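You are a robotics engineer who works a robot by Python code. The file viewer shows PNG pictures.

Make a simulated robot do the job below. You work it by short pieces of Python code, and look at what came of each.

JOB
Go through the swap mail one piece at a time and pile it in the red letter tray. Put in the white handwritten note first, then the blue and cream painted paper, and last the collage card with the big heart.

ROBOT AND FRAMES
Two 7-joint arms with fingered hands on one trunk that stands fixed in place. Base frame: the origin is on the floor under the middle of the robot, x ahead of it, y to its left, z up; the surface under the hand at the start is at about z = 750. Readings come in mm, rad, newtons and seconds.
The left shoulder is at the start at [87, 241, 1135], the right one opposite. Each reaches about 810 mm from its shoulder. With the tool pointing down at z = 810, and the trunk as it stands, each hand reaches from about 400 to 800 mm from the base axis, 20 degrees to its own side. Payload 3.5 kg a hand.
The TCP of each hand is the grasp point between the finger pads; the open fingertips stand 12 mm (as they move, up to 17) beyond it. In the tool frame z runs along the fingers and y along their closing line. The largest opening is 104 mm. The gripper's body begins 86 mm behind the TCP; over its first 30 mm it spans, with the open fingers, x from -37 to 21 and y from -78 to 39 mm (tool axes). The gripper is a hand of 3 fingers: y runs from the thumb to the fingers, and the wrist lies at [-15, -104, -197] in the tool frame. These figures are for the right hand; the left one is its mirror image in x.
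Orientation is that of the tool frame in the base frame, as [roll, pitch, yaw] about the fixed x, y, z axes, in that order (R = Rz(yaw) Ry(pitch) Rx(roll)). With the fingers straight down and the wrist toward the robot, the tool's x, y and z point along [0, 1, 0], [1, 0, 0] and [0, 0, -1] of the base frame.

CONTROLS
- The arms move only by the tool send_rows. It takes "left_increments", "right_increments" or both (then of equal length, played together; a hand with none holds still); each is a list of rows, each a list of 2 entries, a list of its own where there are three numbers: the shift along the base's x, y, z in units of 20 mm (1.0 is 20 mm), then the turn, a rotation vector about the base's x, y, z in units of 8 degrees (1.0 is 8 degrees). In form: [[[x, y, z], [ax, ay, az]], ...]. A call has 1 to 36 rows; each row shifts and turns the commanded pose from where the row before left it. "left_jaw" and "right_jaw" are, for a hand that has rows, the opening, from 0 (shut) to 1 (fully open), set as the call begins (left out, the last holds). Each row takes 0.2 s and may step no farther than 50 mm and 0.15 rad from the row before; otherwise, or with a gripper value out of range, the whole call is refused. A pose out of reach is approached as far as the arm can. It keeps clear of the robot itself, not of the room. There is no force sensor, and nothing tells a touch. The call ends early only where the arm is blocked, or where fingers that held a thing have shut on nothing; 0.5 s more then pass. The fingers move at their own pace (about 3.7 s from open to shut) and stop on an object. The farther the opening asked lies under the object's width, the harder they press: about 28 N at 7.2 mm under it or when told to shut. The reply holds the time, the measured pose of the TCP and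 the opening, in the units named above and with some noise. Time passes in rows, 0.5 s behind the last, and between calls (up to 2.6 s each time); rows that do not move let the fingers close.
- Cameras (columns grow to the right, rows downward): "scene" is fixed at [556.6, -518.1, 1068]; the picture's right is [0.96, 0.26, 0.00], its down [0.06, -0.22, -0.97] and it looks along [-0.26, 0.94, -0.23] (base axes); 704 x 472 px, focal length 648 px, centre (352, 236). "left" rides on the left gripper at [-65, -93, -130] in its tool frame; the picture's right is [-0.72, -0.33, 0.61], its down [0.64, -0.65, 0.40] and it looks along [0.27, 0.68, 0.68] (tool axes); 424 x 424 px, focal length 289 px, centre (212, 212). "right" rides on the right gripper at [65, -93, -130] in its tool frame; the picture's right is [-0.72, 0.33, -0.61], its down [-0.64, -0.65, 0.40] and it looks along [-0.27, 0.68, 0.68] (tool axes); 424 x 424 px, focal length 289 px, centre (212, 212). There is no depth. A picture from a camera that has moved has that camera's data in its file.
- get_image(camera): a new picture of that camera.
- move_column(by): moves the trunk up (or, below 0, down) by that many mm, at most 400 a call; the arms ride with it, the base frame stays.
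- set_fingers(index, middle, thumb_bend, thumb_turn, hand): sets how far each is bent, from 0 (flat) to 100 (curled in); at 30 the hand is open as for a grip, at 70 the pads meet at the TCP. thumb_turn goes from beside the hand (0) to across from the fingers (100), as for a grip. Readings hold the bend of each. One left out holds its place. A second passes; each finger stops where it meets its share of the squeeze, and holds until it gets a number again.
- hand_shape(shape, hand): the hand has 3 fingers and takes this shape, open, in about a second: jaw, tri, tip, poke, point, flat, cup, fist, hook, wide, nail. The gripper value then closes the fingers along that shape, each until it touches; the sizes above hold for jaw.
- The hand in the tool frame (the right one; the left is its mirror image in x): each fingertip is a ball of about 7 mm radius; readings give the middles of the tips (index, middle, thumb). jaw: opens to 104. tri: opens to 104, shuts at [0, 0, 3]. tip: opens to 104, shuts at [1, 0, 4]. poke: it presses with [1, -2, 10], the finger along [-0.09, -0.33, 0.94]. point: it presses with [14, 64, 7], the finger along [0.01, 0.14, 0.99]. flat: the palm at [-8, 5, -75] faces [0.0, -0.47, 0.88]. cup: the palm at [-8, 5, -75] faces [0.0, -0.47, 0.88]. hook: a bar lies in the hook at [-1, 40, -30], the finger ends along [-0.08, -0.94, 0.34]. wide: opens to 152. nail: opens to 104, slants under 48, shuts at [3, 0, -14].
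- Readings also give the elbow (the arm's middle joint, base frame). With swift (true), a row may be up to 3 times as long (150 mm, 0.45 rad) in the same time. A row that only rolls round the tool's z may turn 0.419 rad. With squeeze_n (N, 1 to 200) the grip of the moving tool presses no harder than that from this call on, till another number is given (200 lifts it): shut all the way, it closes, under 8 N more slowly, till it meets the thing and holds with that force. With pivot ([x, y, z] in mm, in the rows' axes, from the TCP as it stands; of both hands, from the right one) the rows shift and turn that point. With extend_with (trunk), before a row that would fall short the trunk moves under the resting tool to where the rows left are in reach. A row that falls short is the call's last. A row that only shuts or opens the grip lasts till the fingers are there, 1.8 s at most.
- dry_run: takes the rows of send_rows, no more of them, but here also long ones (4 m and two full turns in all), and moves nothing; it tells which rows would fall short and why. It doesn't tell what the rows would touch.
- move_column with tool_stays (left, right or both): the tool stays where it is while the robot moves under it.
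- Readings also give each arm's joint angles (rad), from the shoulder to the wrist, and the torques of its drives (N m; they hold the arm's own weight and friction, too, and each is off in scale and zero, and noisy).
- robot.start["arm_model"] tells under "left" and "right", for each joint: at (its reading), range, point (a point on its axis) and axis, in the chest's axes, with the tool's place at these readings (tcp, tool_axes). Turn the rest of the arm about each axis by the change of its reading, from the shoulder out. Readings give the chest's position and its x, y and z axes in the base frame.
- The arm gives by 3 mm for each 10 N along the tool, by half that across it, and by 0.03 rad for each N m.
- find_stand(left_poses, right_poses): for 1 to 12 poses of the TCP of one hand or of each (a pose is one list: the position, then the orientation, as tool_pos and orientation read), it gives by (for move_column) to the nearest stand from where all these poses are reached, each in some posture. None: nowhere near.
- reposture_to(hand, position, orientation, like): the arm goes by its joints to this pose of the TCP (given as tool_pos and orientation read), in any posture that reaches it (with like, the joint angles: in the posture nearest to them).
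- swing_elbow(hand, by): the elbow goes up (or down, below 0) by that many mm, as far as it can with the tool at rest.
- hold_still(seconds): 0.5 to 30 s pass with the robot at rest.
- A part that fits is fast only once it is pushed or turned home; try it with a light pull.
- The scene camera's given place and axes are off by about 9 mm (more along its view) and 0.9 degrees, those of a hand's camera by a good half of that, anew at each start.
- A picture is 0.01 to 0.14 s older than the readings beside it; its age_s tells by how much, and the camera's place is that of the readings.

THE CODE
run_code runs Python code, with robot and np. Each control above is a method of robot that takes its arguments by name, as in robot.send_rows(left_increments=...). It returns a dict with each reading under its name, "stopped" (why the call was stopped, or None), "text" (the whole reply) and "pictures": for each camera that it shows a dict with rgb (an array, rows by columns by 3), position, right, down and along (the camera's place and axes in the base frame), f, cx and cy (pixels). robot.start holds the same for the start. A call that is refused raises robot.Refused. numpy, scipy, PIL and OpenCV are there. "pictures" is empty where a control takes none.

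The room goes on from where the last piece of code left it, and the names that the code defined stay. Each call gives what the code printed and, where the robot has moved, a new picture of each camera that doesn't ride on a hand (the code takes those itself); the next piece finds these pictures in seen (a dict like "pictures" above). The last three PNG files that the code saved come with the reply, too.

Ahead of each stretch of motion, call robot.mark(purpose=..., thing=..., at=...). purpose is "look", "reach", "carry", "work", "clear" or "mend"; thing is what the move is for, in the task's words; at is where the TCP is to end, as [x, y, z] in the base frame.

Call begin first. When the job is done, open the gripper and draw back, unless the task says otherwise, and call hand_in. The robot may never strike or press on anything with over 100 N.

Request:
begin()

```text
The code runs in /workdir/runs/start0.
t: 0.0
left_tool_pos: [315.3, 414.3, 1055.9]
left_orientation: [-3.141, 0.001, 1.571]
left_opening: 103.6
left_shape: jaw
left_bend: [30.0, 30.0, 30.0, 97.0]
left_fingertips: [[-5.9, 57.6, 3.2], [11.1, 59.6, 4.1], [0.2, -59.2, 1.9]]
left_joint angles: [1.52, 2.15, -0.899, 2.443, 1.777, -1.164, 0.408]
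left_joint torques: [-0.62, 2.2, 4.27, -2.5, -0.15, 0.59, 0.05]
left_elbow: [-50.9, 504.2, 1186.7]
right_tool_pos: [567.1, 11.4, 973.2]
right_orientation: [-3.14, 0.001, 1.572]
right_opening: 103.6
right_shape: jaw
right_bend: [30.0, 30.0, 30.0, 97.0]
right_fingertips: [[6.0, 58.1, 2.5], [-11.5, 59.5, 3.5], [0.0, -59.4, 1.8]]
right_joint angles: [2.014, 0.187, -1.768, 1.599, -1.974, 1.328, -1.641]
right_joint torques: [12.8, 1.03, 5.7, -0.68, -0.48, -0.09, 0.14]
right_elbow: [380.4, -271.0, 1202.4]
trunk travel left (down, up): [-233.0, 521.0]
chest position: [67.9, 1.5, 1138.6]
chest axes: [[0.9823, 0.0004, -0.1873], [-0.0004, 1.0, 0.0], [0.1873, 0.0001, 0.9823]]
at 0 s; pictures: scene
```

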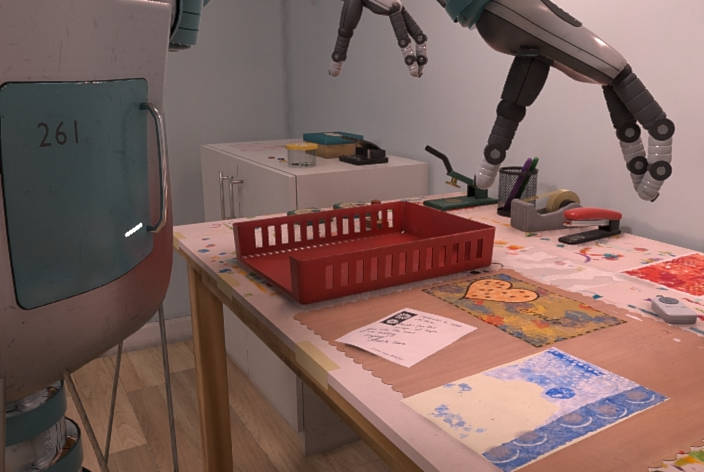

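```python
from PIL import Image
import json
print(robot.start.keys())
print(robot.start['arm_model'])
pics={}
for c in ['scene','left','right']:
    r=robot.get_image(camera=c)
    p=r['pictures'][c]; pics[c]=p
    print(c,{k:v for k,v in p.items() if k!='rgb'})
    im=Image.fromarray(p['rgb']); im=im.resize((im.width*2,im.height*2),Image.LANCZOS); im.save(f'{c}0.png')
print(r['text'])
```

```text
dict_keys(['stopped', 'text', 't', 'left_tool_pos', 'left_orientation', 'left_opening', 'left_shape', 'left_bend', 'left_fingertips', 'left_joint angles', 'left_joint torques', 'left_elbow', 'right_tool_pos', 'right_orientation', 'right_opening', 'right_shape', 'right_bend', 'right_fingertips', 'right_joint angles', 'right_joint torques', 'right_elbow', 'trunk travel left (down, up)', 'chest position', 'chest axes', 'pictures', 'arm_model'])
{'left': {'at': [1.52088, 2.15025, -0.89815, 2.44364, 1.77605, -1.16379, 0.40911], 'range': [[-1.15192, 2.96706], [-0.40143, 2.56563], [-2.56563, 2.56563], [0.03491, 2.51327], [-2.86234, 2.86234], [-2.00713, 2.00713], [-3.00197, 3.00197]], 'point': [[20.0, 173.5, 0.0], [20.0, 240.5, 0.0], [-29.5, 316.2, 2.5], [-125.3, 505.2, 25.2], [-43.7, 497.5, 70.6], [118.9, 428.2, 138.3], [159.6, 428.2, 101.4]], 'axis': [[0.0, -1.0, 0.0], [0.05, 0.0, 0.9988], [0.5469, -0.8368, -0.0274], [0.4817, 0.3412, -0.8072], [-0.8591, 0.3658, -0.358], [-0.2677, -0.9173, -0.2949], [-0.7407, 0.0001, 0.6718]], 'slides': [False, False, False, False, False, False, False], 'tcp': [258.4, 413.1, -35.9], 'tool_axes': [[0.0005, 1.0, 0.0003], [0.9823, -0.0005, 0.1873], [0.1873, 0.0002, -0.9823]]}, 'right': {'at': [2.01376, 0.1864, -1.76819, 1.59872, -1.97449, 1.32854, -1.64043], 'range': [[-1.15192, 2.96706], [-0.40143, 2.56563], [-2.56563, 2.56563], [0.03491, 2.51327], [-2.86234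, 2.86234], [-2.00713, 2.00713], [-3.00197, 3.00197]], 'point': [[20.0, -173.5, 0.0], [20.0, -240.5, 0.0], [100.3, -257.3, 38.1], [294.9, -268.7, 124.2], [340.5, -187.0, 126.3], [382.8, -3.7, 105.3], [423.5, -3.7, 68.3]], 'axis': [[0.0, -1.0, 0.0], [0.4287, 0.0, -0.9035], [0.8878, -0.1853, 0.4212], [-0.3875, 0.1928, 0.9015], [0.2234, 0.9684, -0.1111], [-0.6703, 0.0699, -0.7388], [0.7406, -0.0002, -0.6719]], 'slides': [False, False, False, False, False, False, False], 'tcp': [522.3, 11.4, -68.9], 'tool_axes': [[0.0003, 1.0, 0.0001], [0.9823, -0.0003, 0.1871], [0.1871, 0.0, -0.9823]]}}
scene {'position': array([ 556.6, -518.1, 1068. ]), 'right': array([0.9648, 0.2628, 0.    ]), 'down': array([ 0.06  , -0.2204, -0.9736]), 'along': array([-0.2559,  0.9393, -0.2284]), 'f': 648.4, 'cx': 352.0, 'cy': 236.0, 'age_s': 0.111}
left {'position': array([ 221.2,  347.4, 1184.1]), 'right': array([-0.3269, -0.7185, -0.6139]), 'down': array([-0.6522,  0.6416, -0.4036]), 'along': array([ 0.6839,  0.2684, -0.6784]), 'f': 288.9, 'cx': 212.0, 'cy': 212.0, 'age_s': 0.031}
right {'position': array([ 472.6,   74.9, 1101.4]), 'right': array([ 0.3275, -0.7187,  0.6133]), 'down': array([-0.6522, -0.6416, -0.4037]), 'along': array([ 0.6837, -0.2678, -0.6788]), 'f': 288.9, 'cx': 212.0, 'cy': 212.0, 'age_s': 0.05}
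taken
at 0 s; pictures: scene0.png, left0.png, right0.png
```

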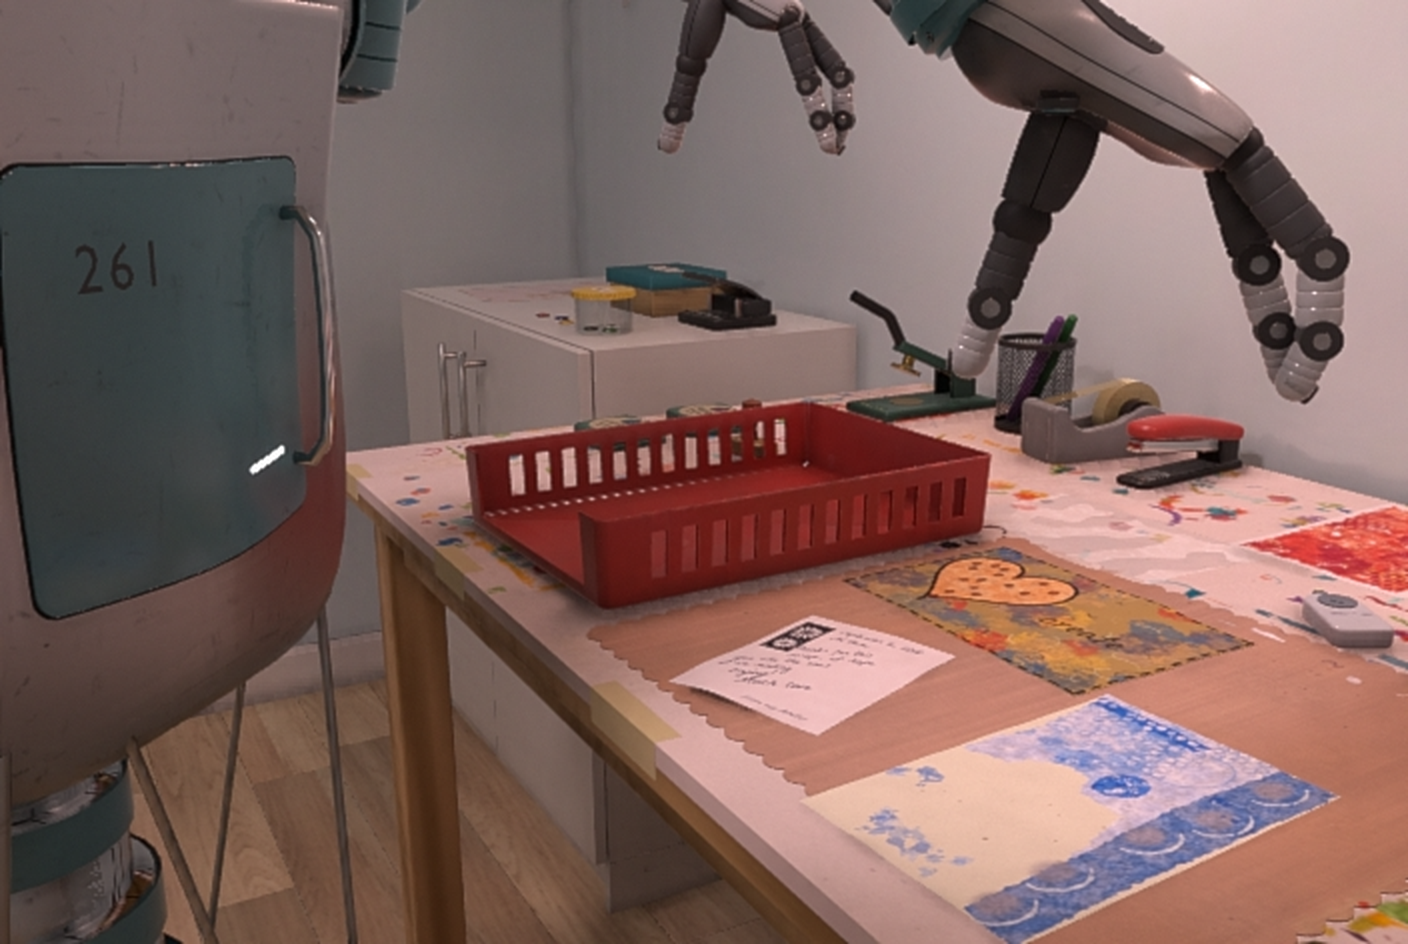

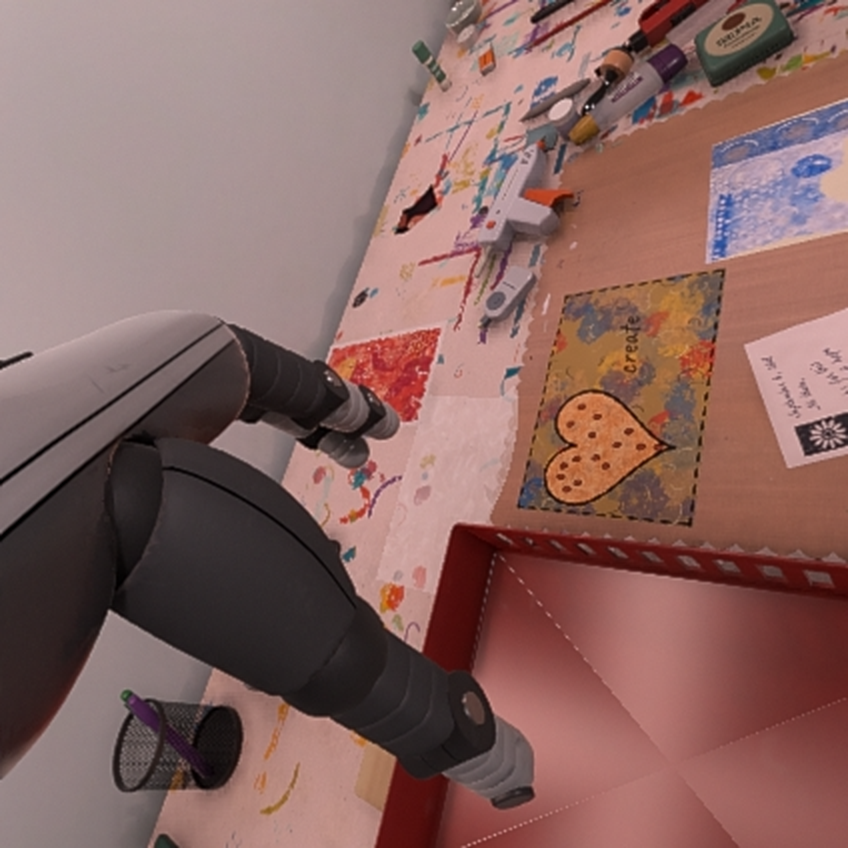

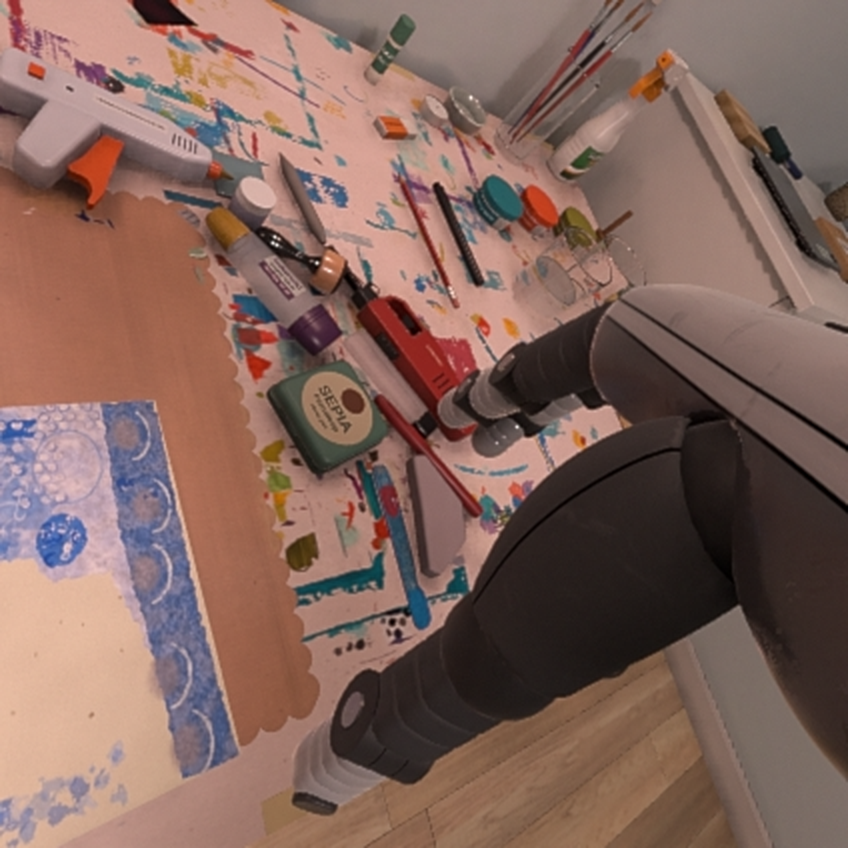

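```python
import cv2
from PIL import ImageDraw
def ray(p,u,v):
    d=np.array(p['along'])+np.array(p['right'])*(u-p['cx'])/p['f']+np.array(p['down'])*(v-p['cy'])/p['f']
    return np.array(p['position'],float),d/np.linalg.norm(d)
def onz(p,u,v,z=750):
    o,d=ray(p,u,v); return o+d*(z-o[2])/d[2]
def proj(p,X):
    X=np.asarray(X,float)-p['position']
    a=X@p['along']
    return np.stack([p['cx']+p['f']*(X@p['right'])/a,p['cy']+p['f']*(X@p['down'])/a],-1),a
def ortho(p,z=750,xr=(150,900),yr=(-300,600),s=1.2,grid=50):
    xs=np.arange(xr[1],xr[0],-1/s); ys=np.arange(yr[1],yr[0],-1/s)
    X,Y=np.meshgrid(xs,ys,indexing='ij')
    uv,a=proj(p,np.stack([X,Y,np.full_like(X,z)],-1))
    uv[a<=0]=-10
    im=cv2.remap(p['rgb'],(uv[...,0]-.5).astype('f4'),(uv[...,1]-.5).astype('f4'),cv2.INTER_CUBIC)
    im=Image.fromarray(im); d=ImageDraw.Draw(im,'RGBA')
    for x in range(int(np.ceil(xr[0]/grid)*grid),xr[1],grid):
        d.line([(0,(xr[1]-x)*s),(im.width,(xr[1]-x)*s)],fill=(0,255,0,60)); d.text((2,(xr[1]-x)*s),str(x),fill=(0,255,0,255))
    for y in range(int(np.ceil(yr[0]/grid)*grid),yr[1],grid):
        d.line([((yr[1]-y)*s,0),((yr[1]-y)*s,im.height)],fill=(0,255,0,60)); d.text(((yr[1]-y)*s,2),str(y),fill=(0,255,0,255))
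    return im
for c in pics: ortho(pics[c]).save(f'o_{c}.png')
```

```text
at 0 s; pictures: o_scene.png, o_left.png, o_right.png
```

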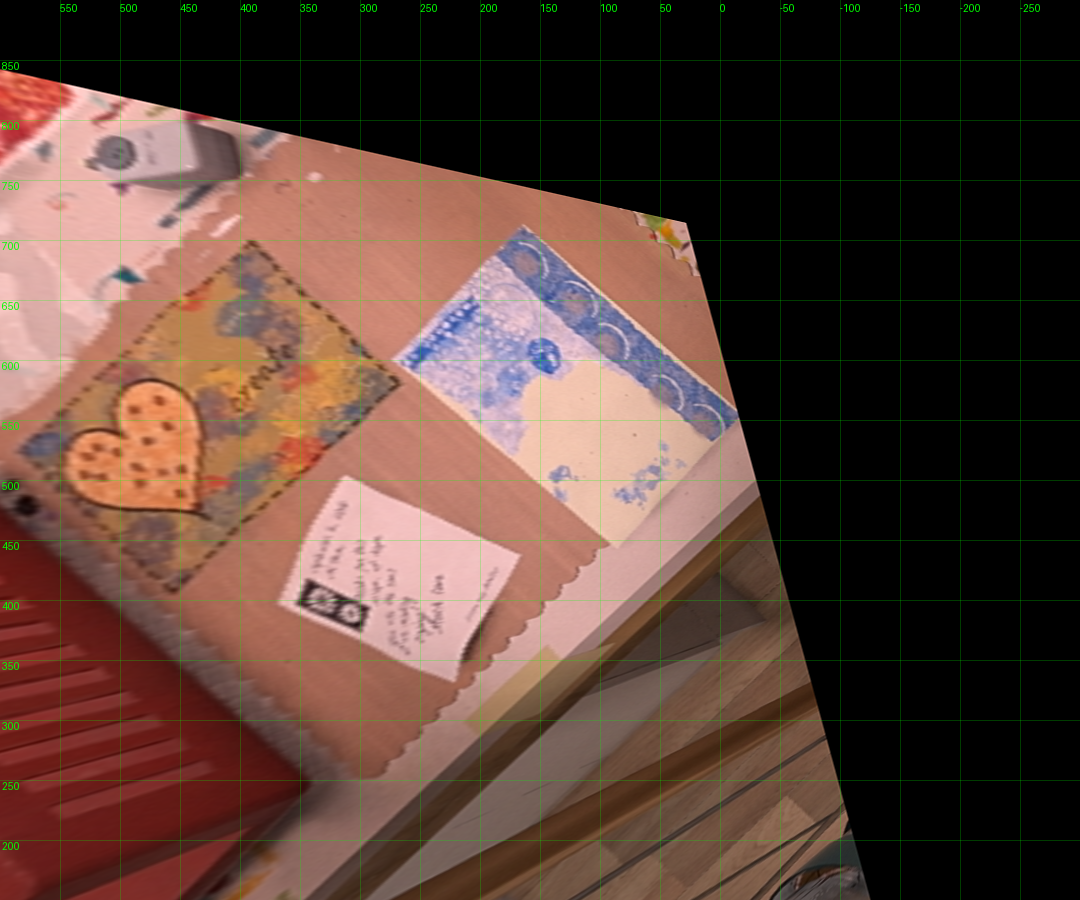

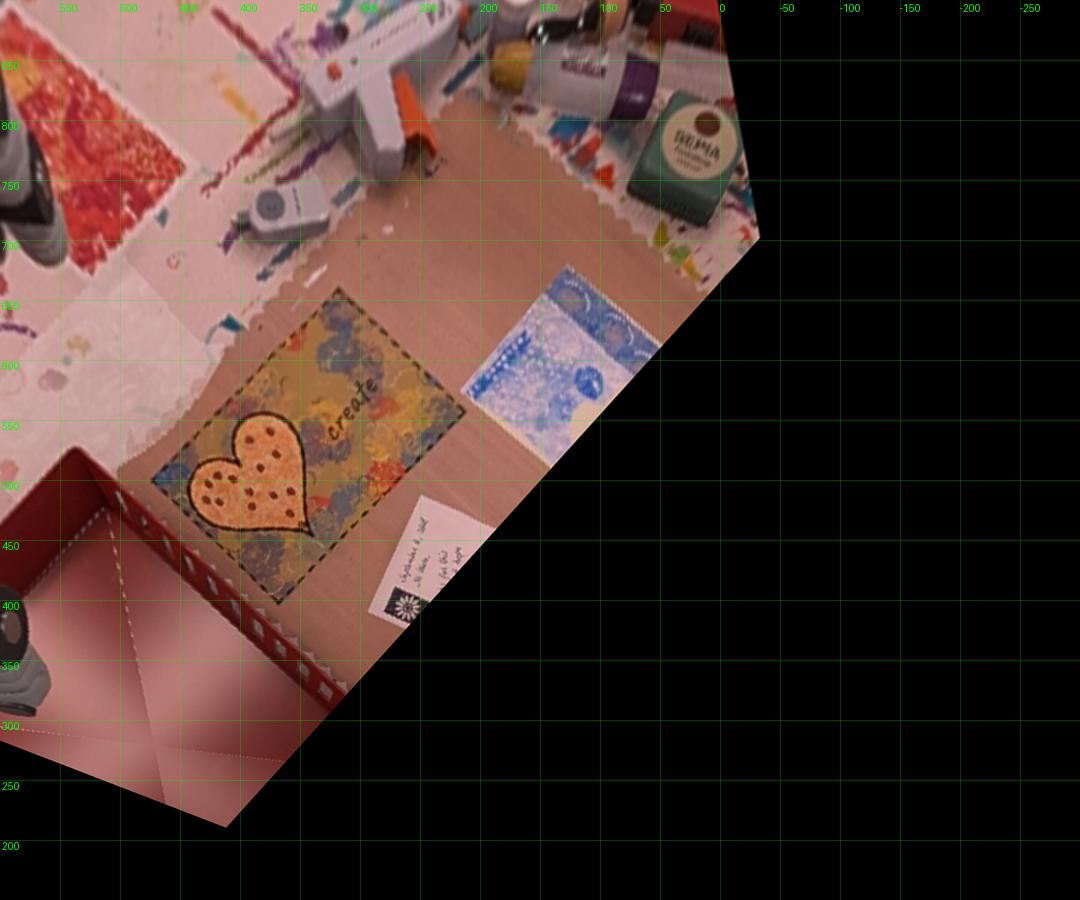

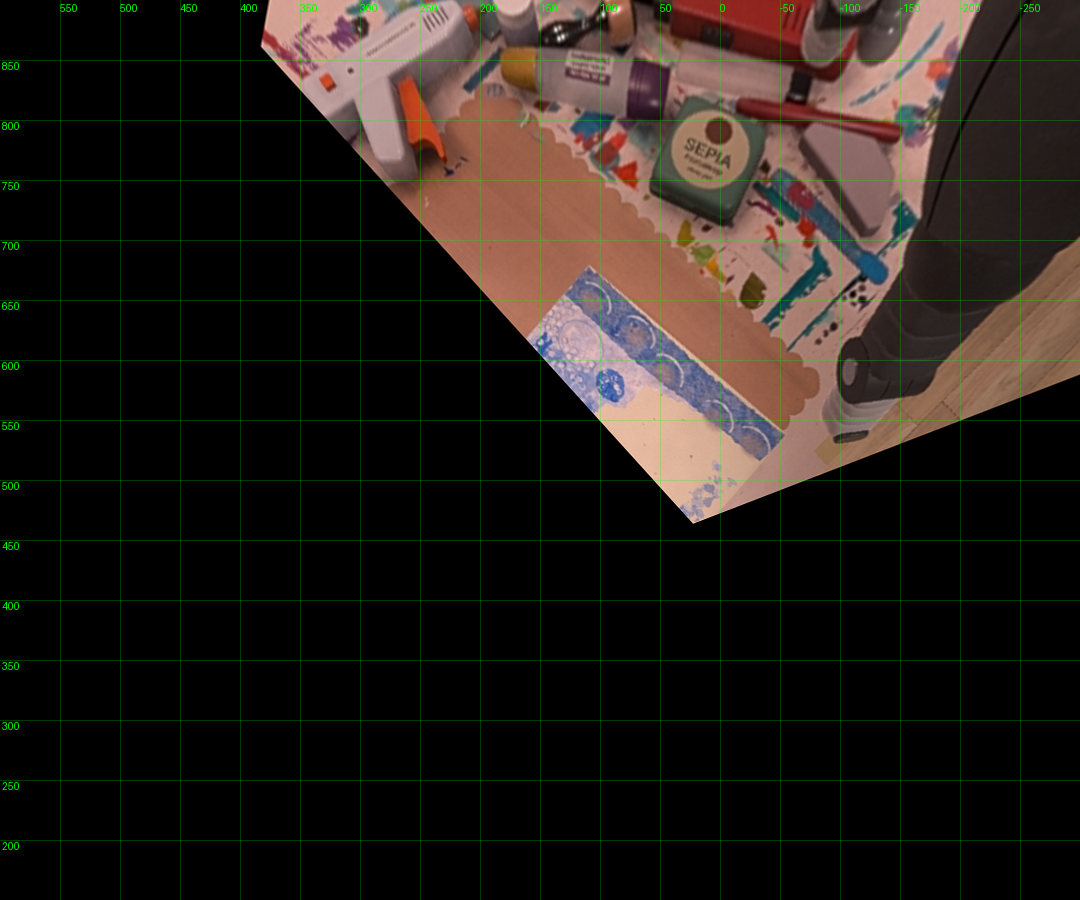

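```python
def avg(c,n=6):
    ps=[robot.get_image(camera=c)['pictures'][c] for _ in range(n)]
    p=dict(ps[0]); p['rgb']=np.mean([q['rgb'].astype(float) for q in ps],0).round().astype('u1')
    for k in ['position','right','down','along']: p[k]=np.mean([q[k] for q in ps],0)
    return p
def crop(p,u0,v0,u1,v1,s=5,step=20,pts=()):
    im=Image.fromarray(p['rgb']).crop((u0,v0,u1,v1)).resize(((u1-u0)*s,(v1-v0)*s),Image.BICUBIC)
    d=ImageDraw.Draw(im,'RGBA')
    for u in range(-(-u0//step)*step,u1,step):
        d.line([((u-u0)*s,0),((u-u0)*s,im.height)],fill=(0,255,0,45)); d.text(((u-u0)*s+2,2),str(u),fill=(0,255,0,255))
    for v in range(-(-v0//step)*step,v1,step):
        d.line([(0,(v-v0)*s),(im.width,(v-v0)*s)],fill=(0,255,0,45)); d.text((2,(v-v0)*s+2),str(v),fill=(0,255,0,255))
    for (u,v) in pts:
        x,y=(u-u0)*s,(v-v0)*s
        d.ellipse([x-3,y-3,x+3,y+3],outline=(0,255,255,255))
    return im
P0={c:avg(c) for c in ['scene','left','right']}
from scipy.spatial.transform import Rotation as Rot
def Rof(r,h): return Rot.from_euler('xyz',r[h+'_orientation']).as_matrix()
def tips(r,h): return np.array(r[h+'_tool_pos'])+np.array(r[h+'_fingertips'])@Rof(r,h).T
S=robot.start
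T=np.vstack([tips(S,'left'),tips(S,'right')]); print(T)
uv,_=proj(P0['scene'],T); print(uv)
crop(P0['scene'],280,250,704,472,s=4).save('a.png')
crop(P0['scene'],300,0,704,230,s=4,pts=uv).save('b.png')
crop(P0['left'],224,0,424,300,s=5).save('c.png')
```

```text
[[ 3.72899295e+02  4.08408500e+02  1.05267177e+03]
 [ 3.74895298e+02  4.25407997e+02  1.05175358e+03]
 [ 2.56098845e+02  4.14486077e+02  1.05403489e+03]
 [ 6.25188684e+02  1.74673286e+01  9.70601471e+02]
 [ 6.26608154e+02 -3.19689365e-02  9.69616743e+02]
 [ 5.07697254e+02  1.13267931e+01  9.71494607e+02]]
[[398.65372809  94.95087162]
 [402.29991319  95.41826443]
 [321.5897697   93.59541094]
 [616.23878955 211.6137475 ]
 [620.89288425 217.26024689]
 [464.1031286  204.71399397]]
at 0 s; pictures: a.png, b.png, c.png
```

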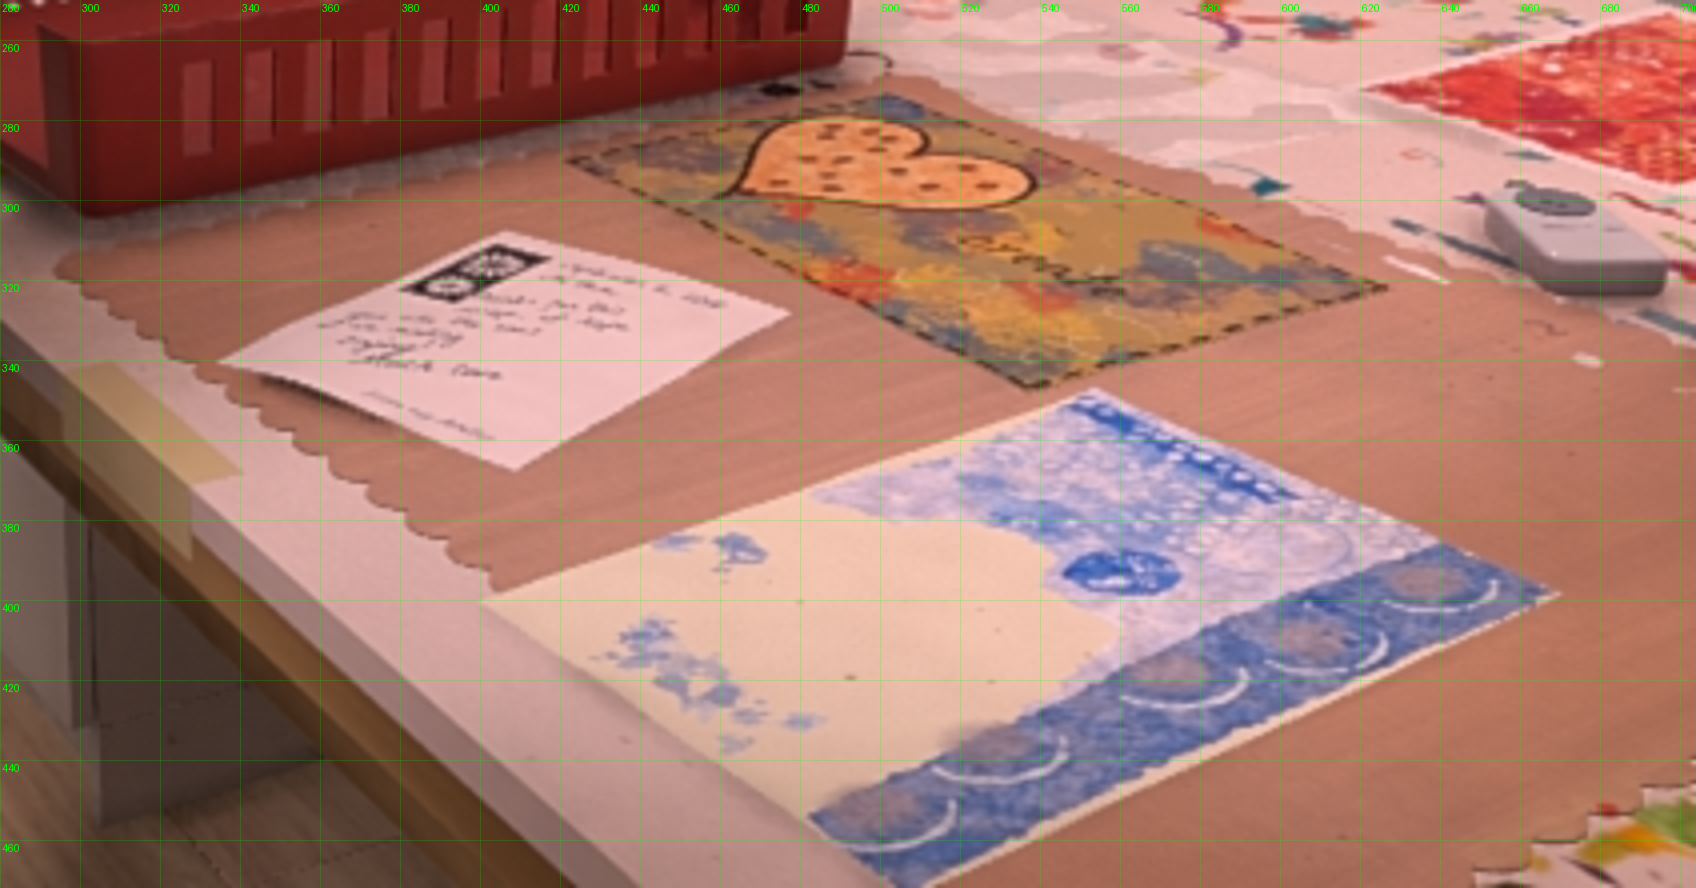

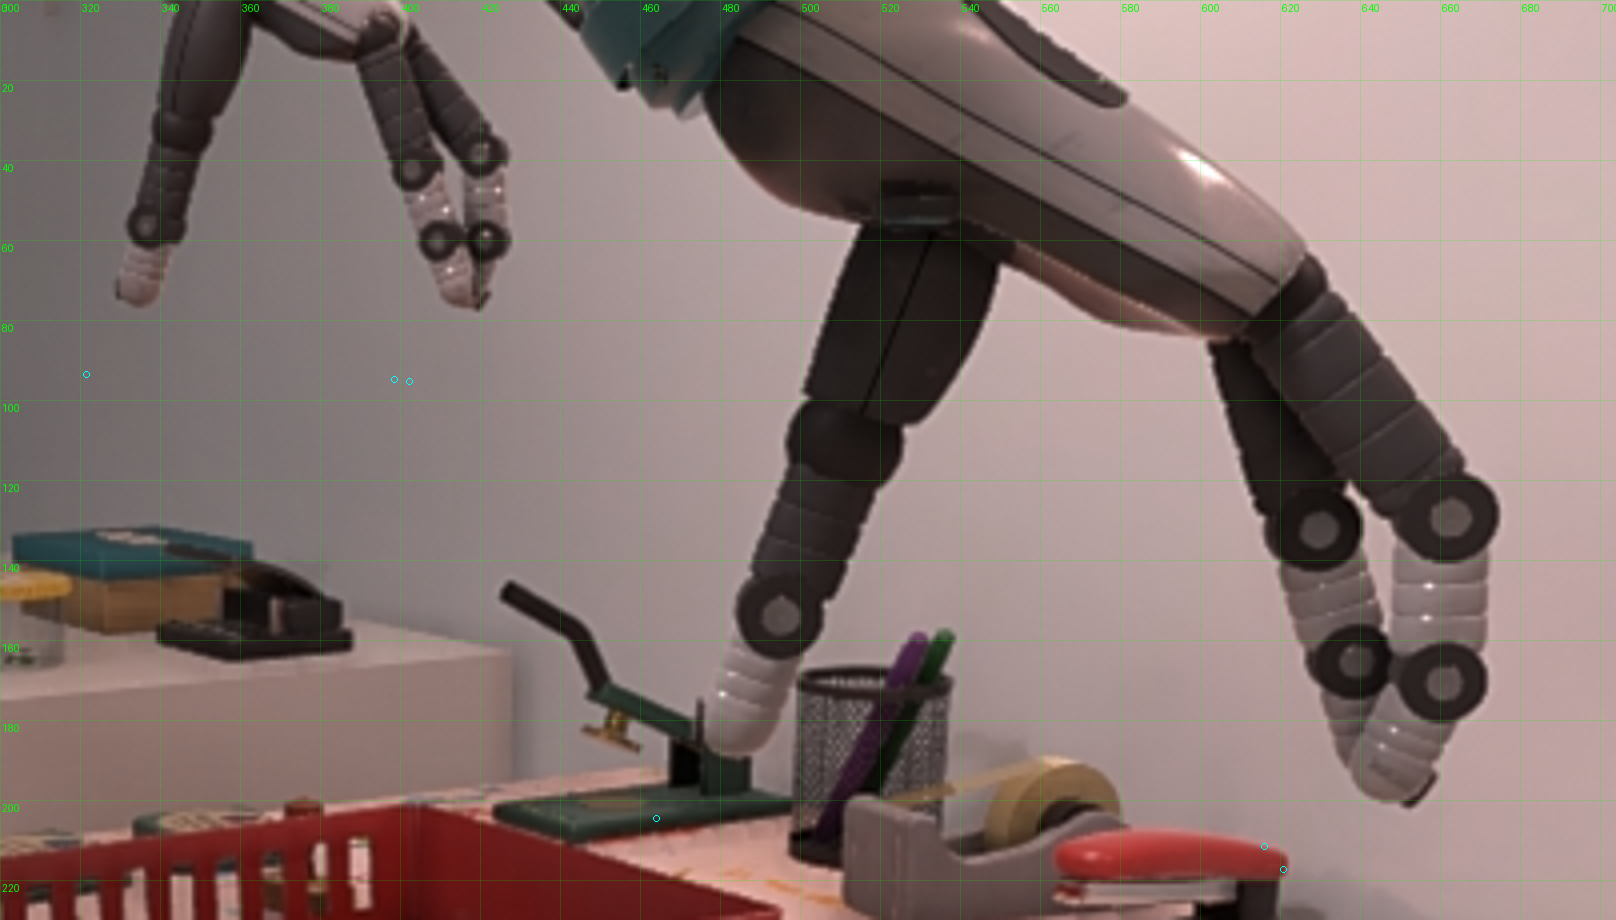

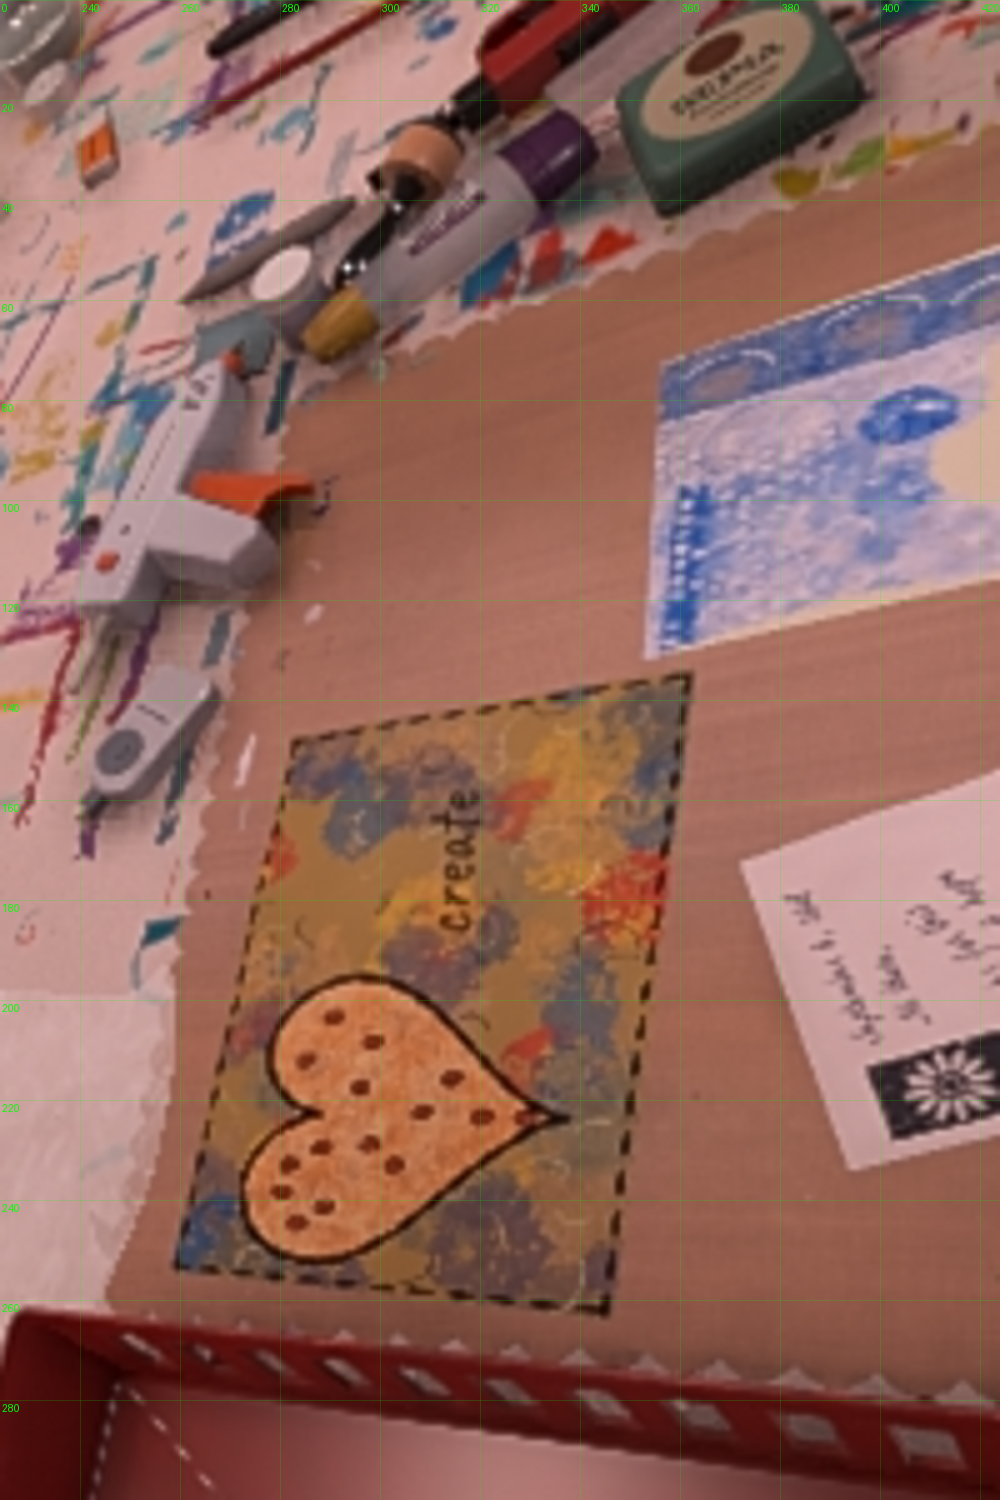

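```python
uvr,_=proj(P0['right'],T[3:]); uvl,_=proj(P0['left'],T[:3]); print(uvr,uvl)
crop(P0['right'],0,170,280,424,s=5,pts=uvr).save('a.png')
crop(P0['right'],0,0,280,200,s=5,pts=uvr).save('b.png')
crop(P0['left'],140,170,424,424,s=5,pts=uvl).save('c.png')
```

```text
[[227.28519675 198.32875485]
 [243.5621747  213.12045536]
 [161.71877673 369.28632526]] [[194.41151946 202.68101172]
 [178.47742561 216.31659659]
 [256.93545868 373.59397075]]
at 0 s; pictures: a.png, b.png, c.png
```

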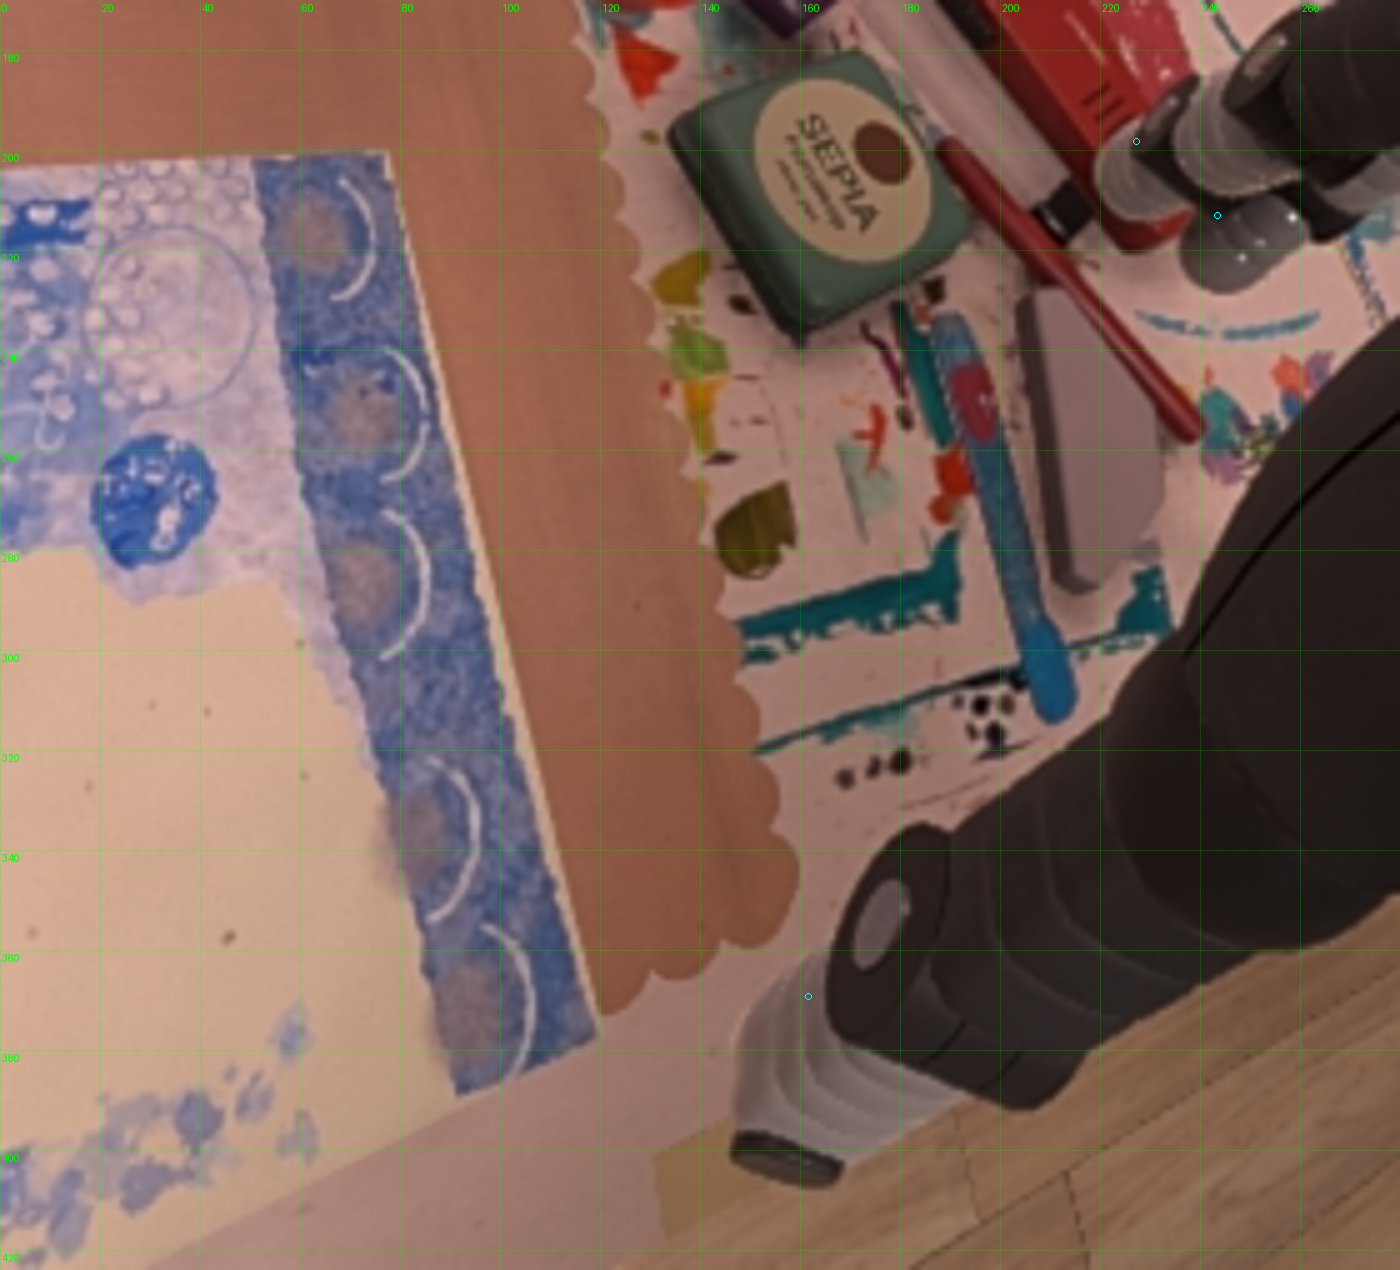

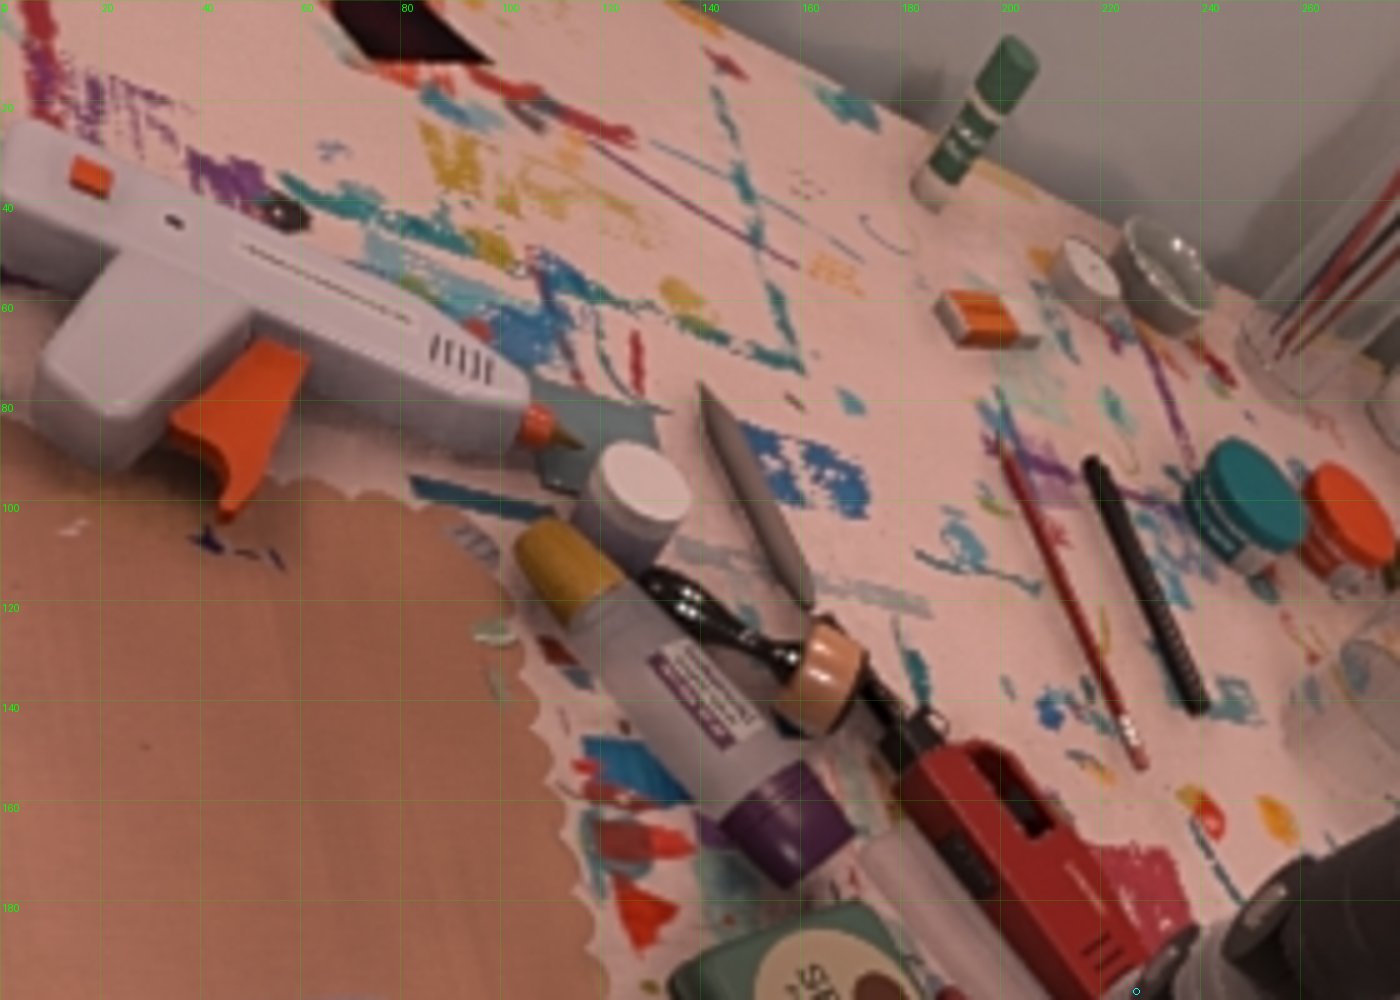

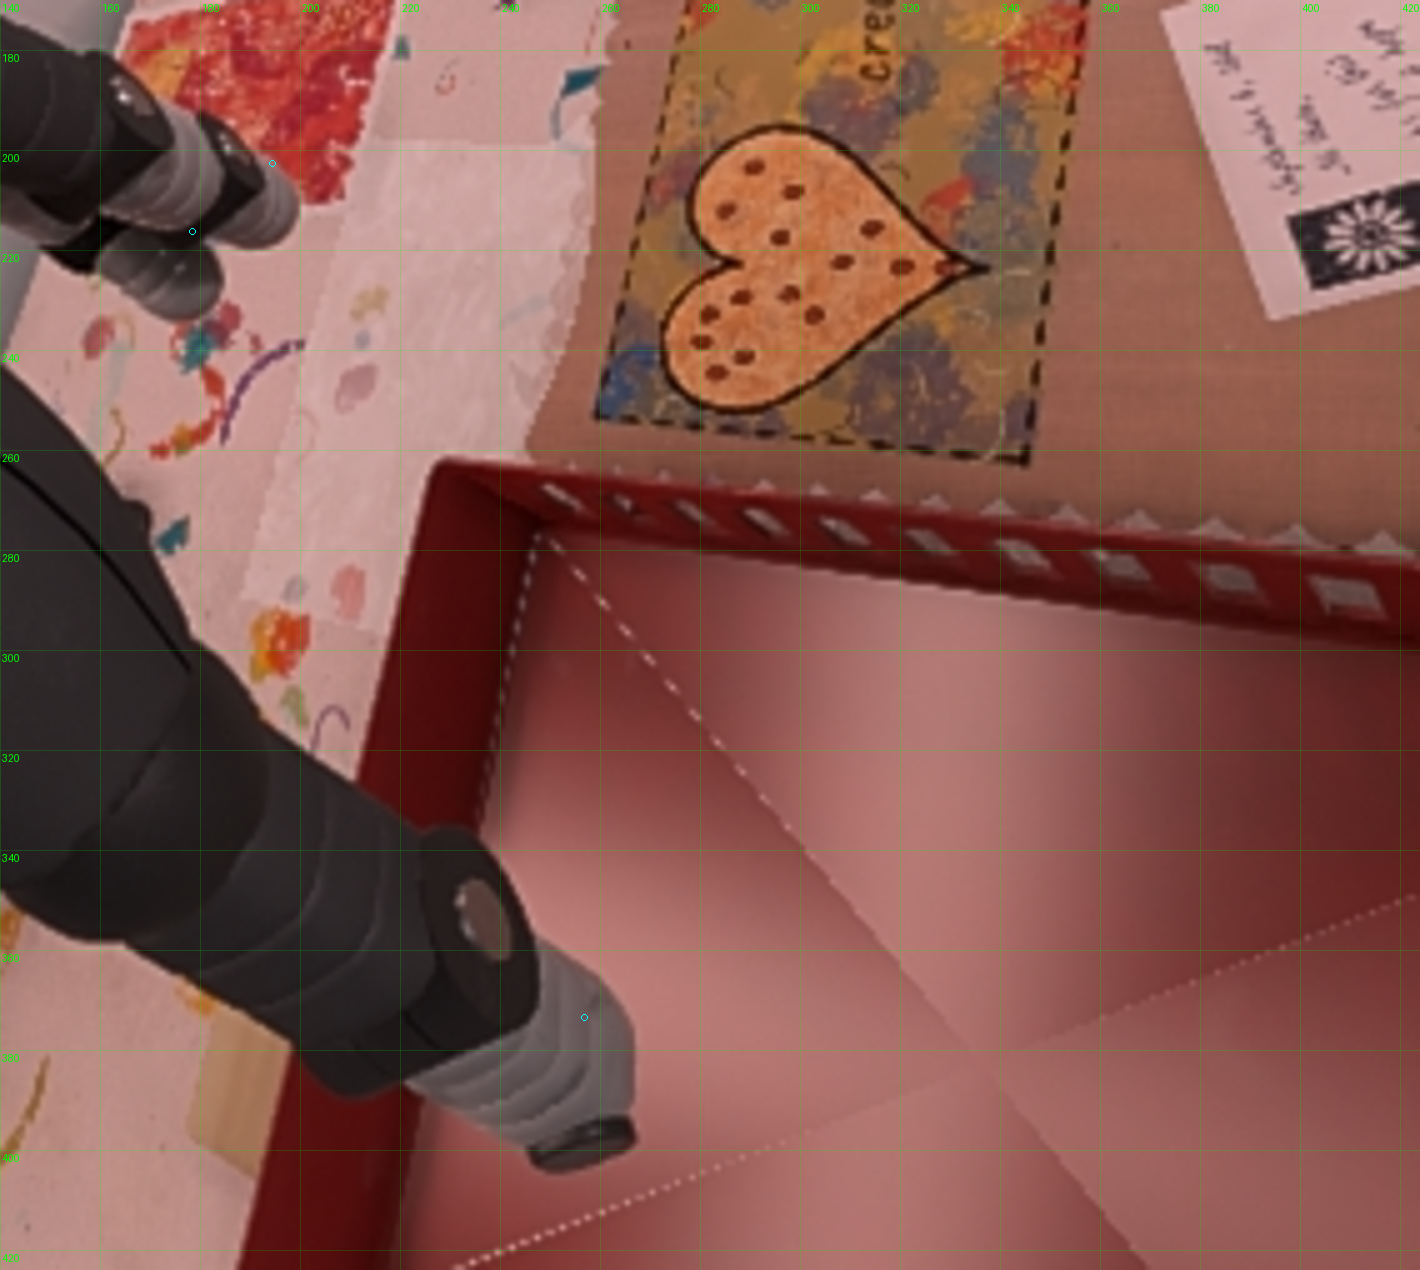

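```python
from scipy.optimize import least_squares
views={'s0':('scene',P0['scene']),'l0':('left',P0['left']),'r0':('right',P0['right'])}
obs={'s0':dict(A=(421.5,290),B=(502,273.3),C=(627.5,322),D=(537.5,347.5),E=(553.5,347),F=(670.5,398.5),circ=(560.3,393),dot=(492.5,419.3),band=(481.8,454.5),n_N1=(406.3,307.8),n_N2=(477.8,328.5),ws=(676.8,339.8),teal=(597,296.5)),
'l0':dict(A=(345.8,263.2),B=(258.8,254),C=(282.4,147.8),D=(362.6,134.4),E=(352.8,131.8),F=(356.4,72),circ=(405.6,83),n_N1=(393.8,234.2),n_N2=(372,172.4),ws=(286.8,122.6),teal=(255.6,186.4),red=(346,48.6),olive=(383,36.4),sws=(286.6,113.2),n_sep=(366.8,10.6),n_sw=(245.4,112.2),n_cap=(280.6,54.4),n_er=(243.4,30)),
'r0':dict(F=(77.4,200.2),circ=(30.8,270.2),dot=(45.6,357.4),band=(91.4,389),red=(128.8,183),olive=(136.4,226),sws=(14.8,105.4),n_sep=(176.8,200.6),n_sw=(18.2,35.4),n_cap=(128.8,96.8),n_er=(197,63))}
known=[('s0',T[2],(334.5,71.7),1.5),('s0',T[0],(414.7,72.3),1.5),('s0',T[5],(485.5,180.5),2.5),('s0',T[4],(647,192),2.5),
('r0',T[3],(227,206),3),('r0',T[4],(244.5,220),3),('r0',T[5],(160,386),4),('l0',T[0],(191.5,211.5),3),('l0',T[1],(176,225.5),3),('l0',T[2],(253,384),4)]
CI={'scene':0,'left':1,'right':2}
def corr(p,d):
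    M=np.array([p['right'],p['down'],p['along']]).T
    q=dict(p); q['position']=np.array(p['position'])+M@d[:3]
    M2=M@Rot.from_rotvec(np.radians(d[3:])).as_matrix()
    q['right'],q['down'],q['along']=M2.T
    return q
def bundle(zprior=(750,10),verbose=True):
    global CAL,ZT,PT
    names=sorted({n for o in obs.values() for n in o})
    x0=[0]*18+[750]
    for n in names:
        v=[k for k in obs if n in obs[k]][-1]
        x0+=list(onz(views[v][1],*obs[v][n]))
    def res(x):
        r=[]
        for c,i in CI.items():
            s=np.array([7,7,12,.9,.9,.9])*(1 if c=='scene' else .55)
            r+=list(x[6*i:6*i+6]/s)
        r.append((x[18]-zprior[0])/zprior[1])
        V={k:corr(p,x[6*CI[c]:6*CI[c]+6]) for k,(c,p) in views.items()}
        for j,n in enumerate(names):
            X=x[19+3*j:22+3*j]
            if not n.startswith('n_'): r.append((X[2]-x[18])/.7)
            for k in obs:
                if n in obs[k]: r+=list((proj(V[k],X)[0]-obs[k][n])/.6)
        for k,X,uv,s in known: r+=list((proj(V[k],X)[0]-uv)/s)
        return np.array(r)
    sol=least_squares(res,np.array(x0,float),loss='soft_l1',f_scale=2.5)
    x=sol.x; CAL={c:x[6*i:6*i+6] for c,i in CI.items()}; ZT=x[18]; PT={n:x[19+3*j:22+3*j] for j,n in enumerate(names)}
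    cov=np.linalg.inv(sol.jac.T@sol.jac); sd=np.sqrt(np.diag(cov))
    if verbose:
        print('cost',sol.cost,len(sol.fun),len(x),'ZT',ZT,sd[18]); print(CAL)
        for j,n in enumerate(names): print(n,PT[n],sd[19+3*j:22+3*j])
        print(sol.fun[-2*len(known):])
np.set_printoptions(precision=2,suppress=True,linewidth=150)
bundle()
def C(c,p): return corr(p,CAL[c])
for c in P0: ortho(C(c,P0[c]),z=ZT,xr=(100,850),yr=(-200,750)).save(f'o_{c}.png')
```

```text
cost 10.401478605301119 137 79 ZT 752.3880607425556 1.9308376004342418
{'scene': array([-1.63,  6.24, 14.28, -1.31, -1.18,  0.17]), 'left': array([ 1.53, -4.22, -4.5 ,  0.65,  0.25,  0.26]), 'right': array([ 1.22, -6.51,  1.64, -0.29, -0.32,  0.33])}
A [398.32 359.62 752.3 ] [1.36 1.68 1.96]
B [503.34 465.69 752.53] [1.83 2.28 2.03]
C [665.29 306.64 752.52] [2.05 1.96 2.01]
D [559.68 199.96 752.32] [1.38 1.64 1.93]
E [577.11 205.51 752.53] [1.45 1.66 1.94]
F [682.84 113.14 752.48] [1.74 1.72 2.02]
band [519.53 -27.59 752.1 ] [1.23 1.74 1.96]
circ [582.76  96.02 752.58] [1.27 1.56 1.96]
dot [523.51  29.45 752.48] [1.17 1.56 1.97]
n_N1 [391.97 285.29 751.98] [1.27 1.55 1.96]
n_N2 [489.69 238.99 752.03] [1.28 1.58 1.92]
n_cap [859.7  165.68 789.26] [4.39 2.14 3.32]
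n_er [1145.5   143.55  764.6 ] [11.42  3.26  5.81]
n_sep [774.54   9.11 772.55] [4.07 2.49 3.97]
n_sw [807.14 309.79 780.88] [3.58 2.3  2.94]
olive [706.92  33.78 752.35] [2.04 1.97 2.08]
red [757.11  79.73 752.48] [2.39 1.99 2.07]
sws [736.57 248.78 752.29] [2.41 2.09 2.02]
teal [635.63 397.17 752.01] [2.15 2.19 2.04]
ws [713.56 263.84 752.48] [2.22 1.99 2.02]
[ 0.38 -0.08 -0.54 -0.14 -0.92  0.01  0.18  0.05  0.09 -0.08 -0.23  0.11  0.27 -0.45 -0.01  0.15 -0.02 -0.1  -0.27 -0.67]
at 0 s; pictures: o_scene.png, o_left.png, o_right.png
```

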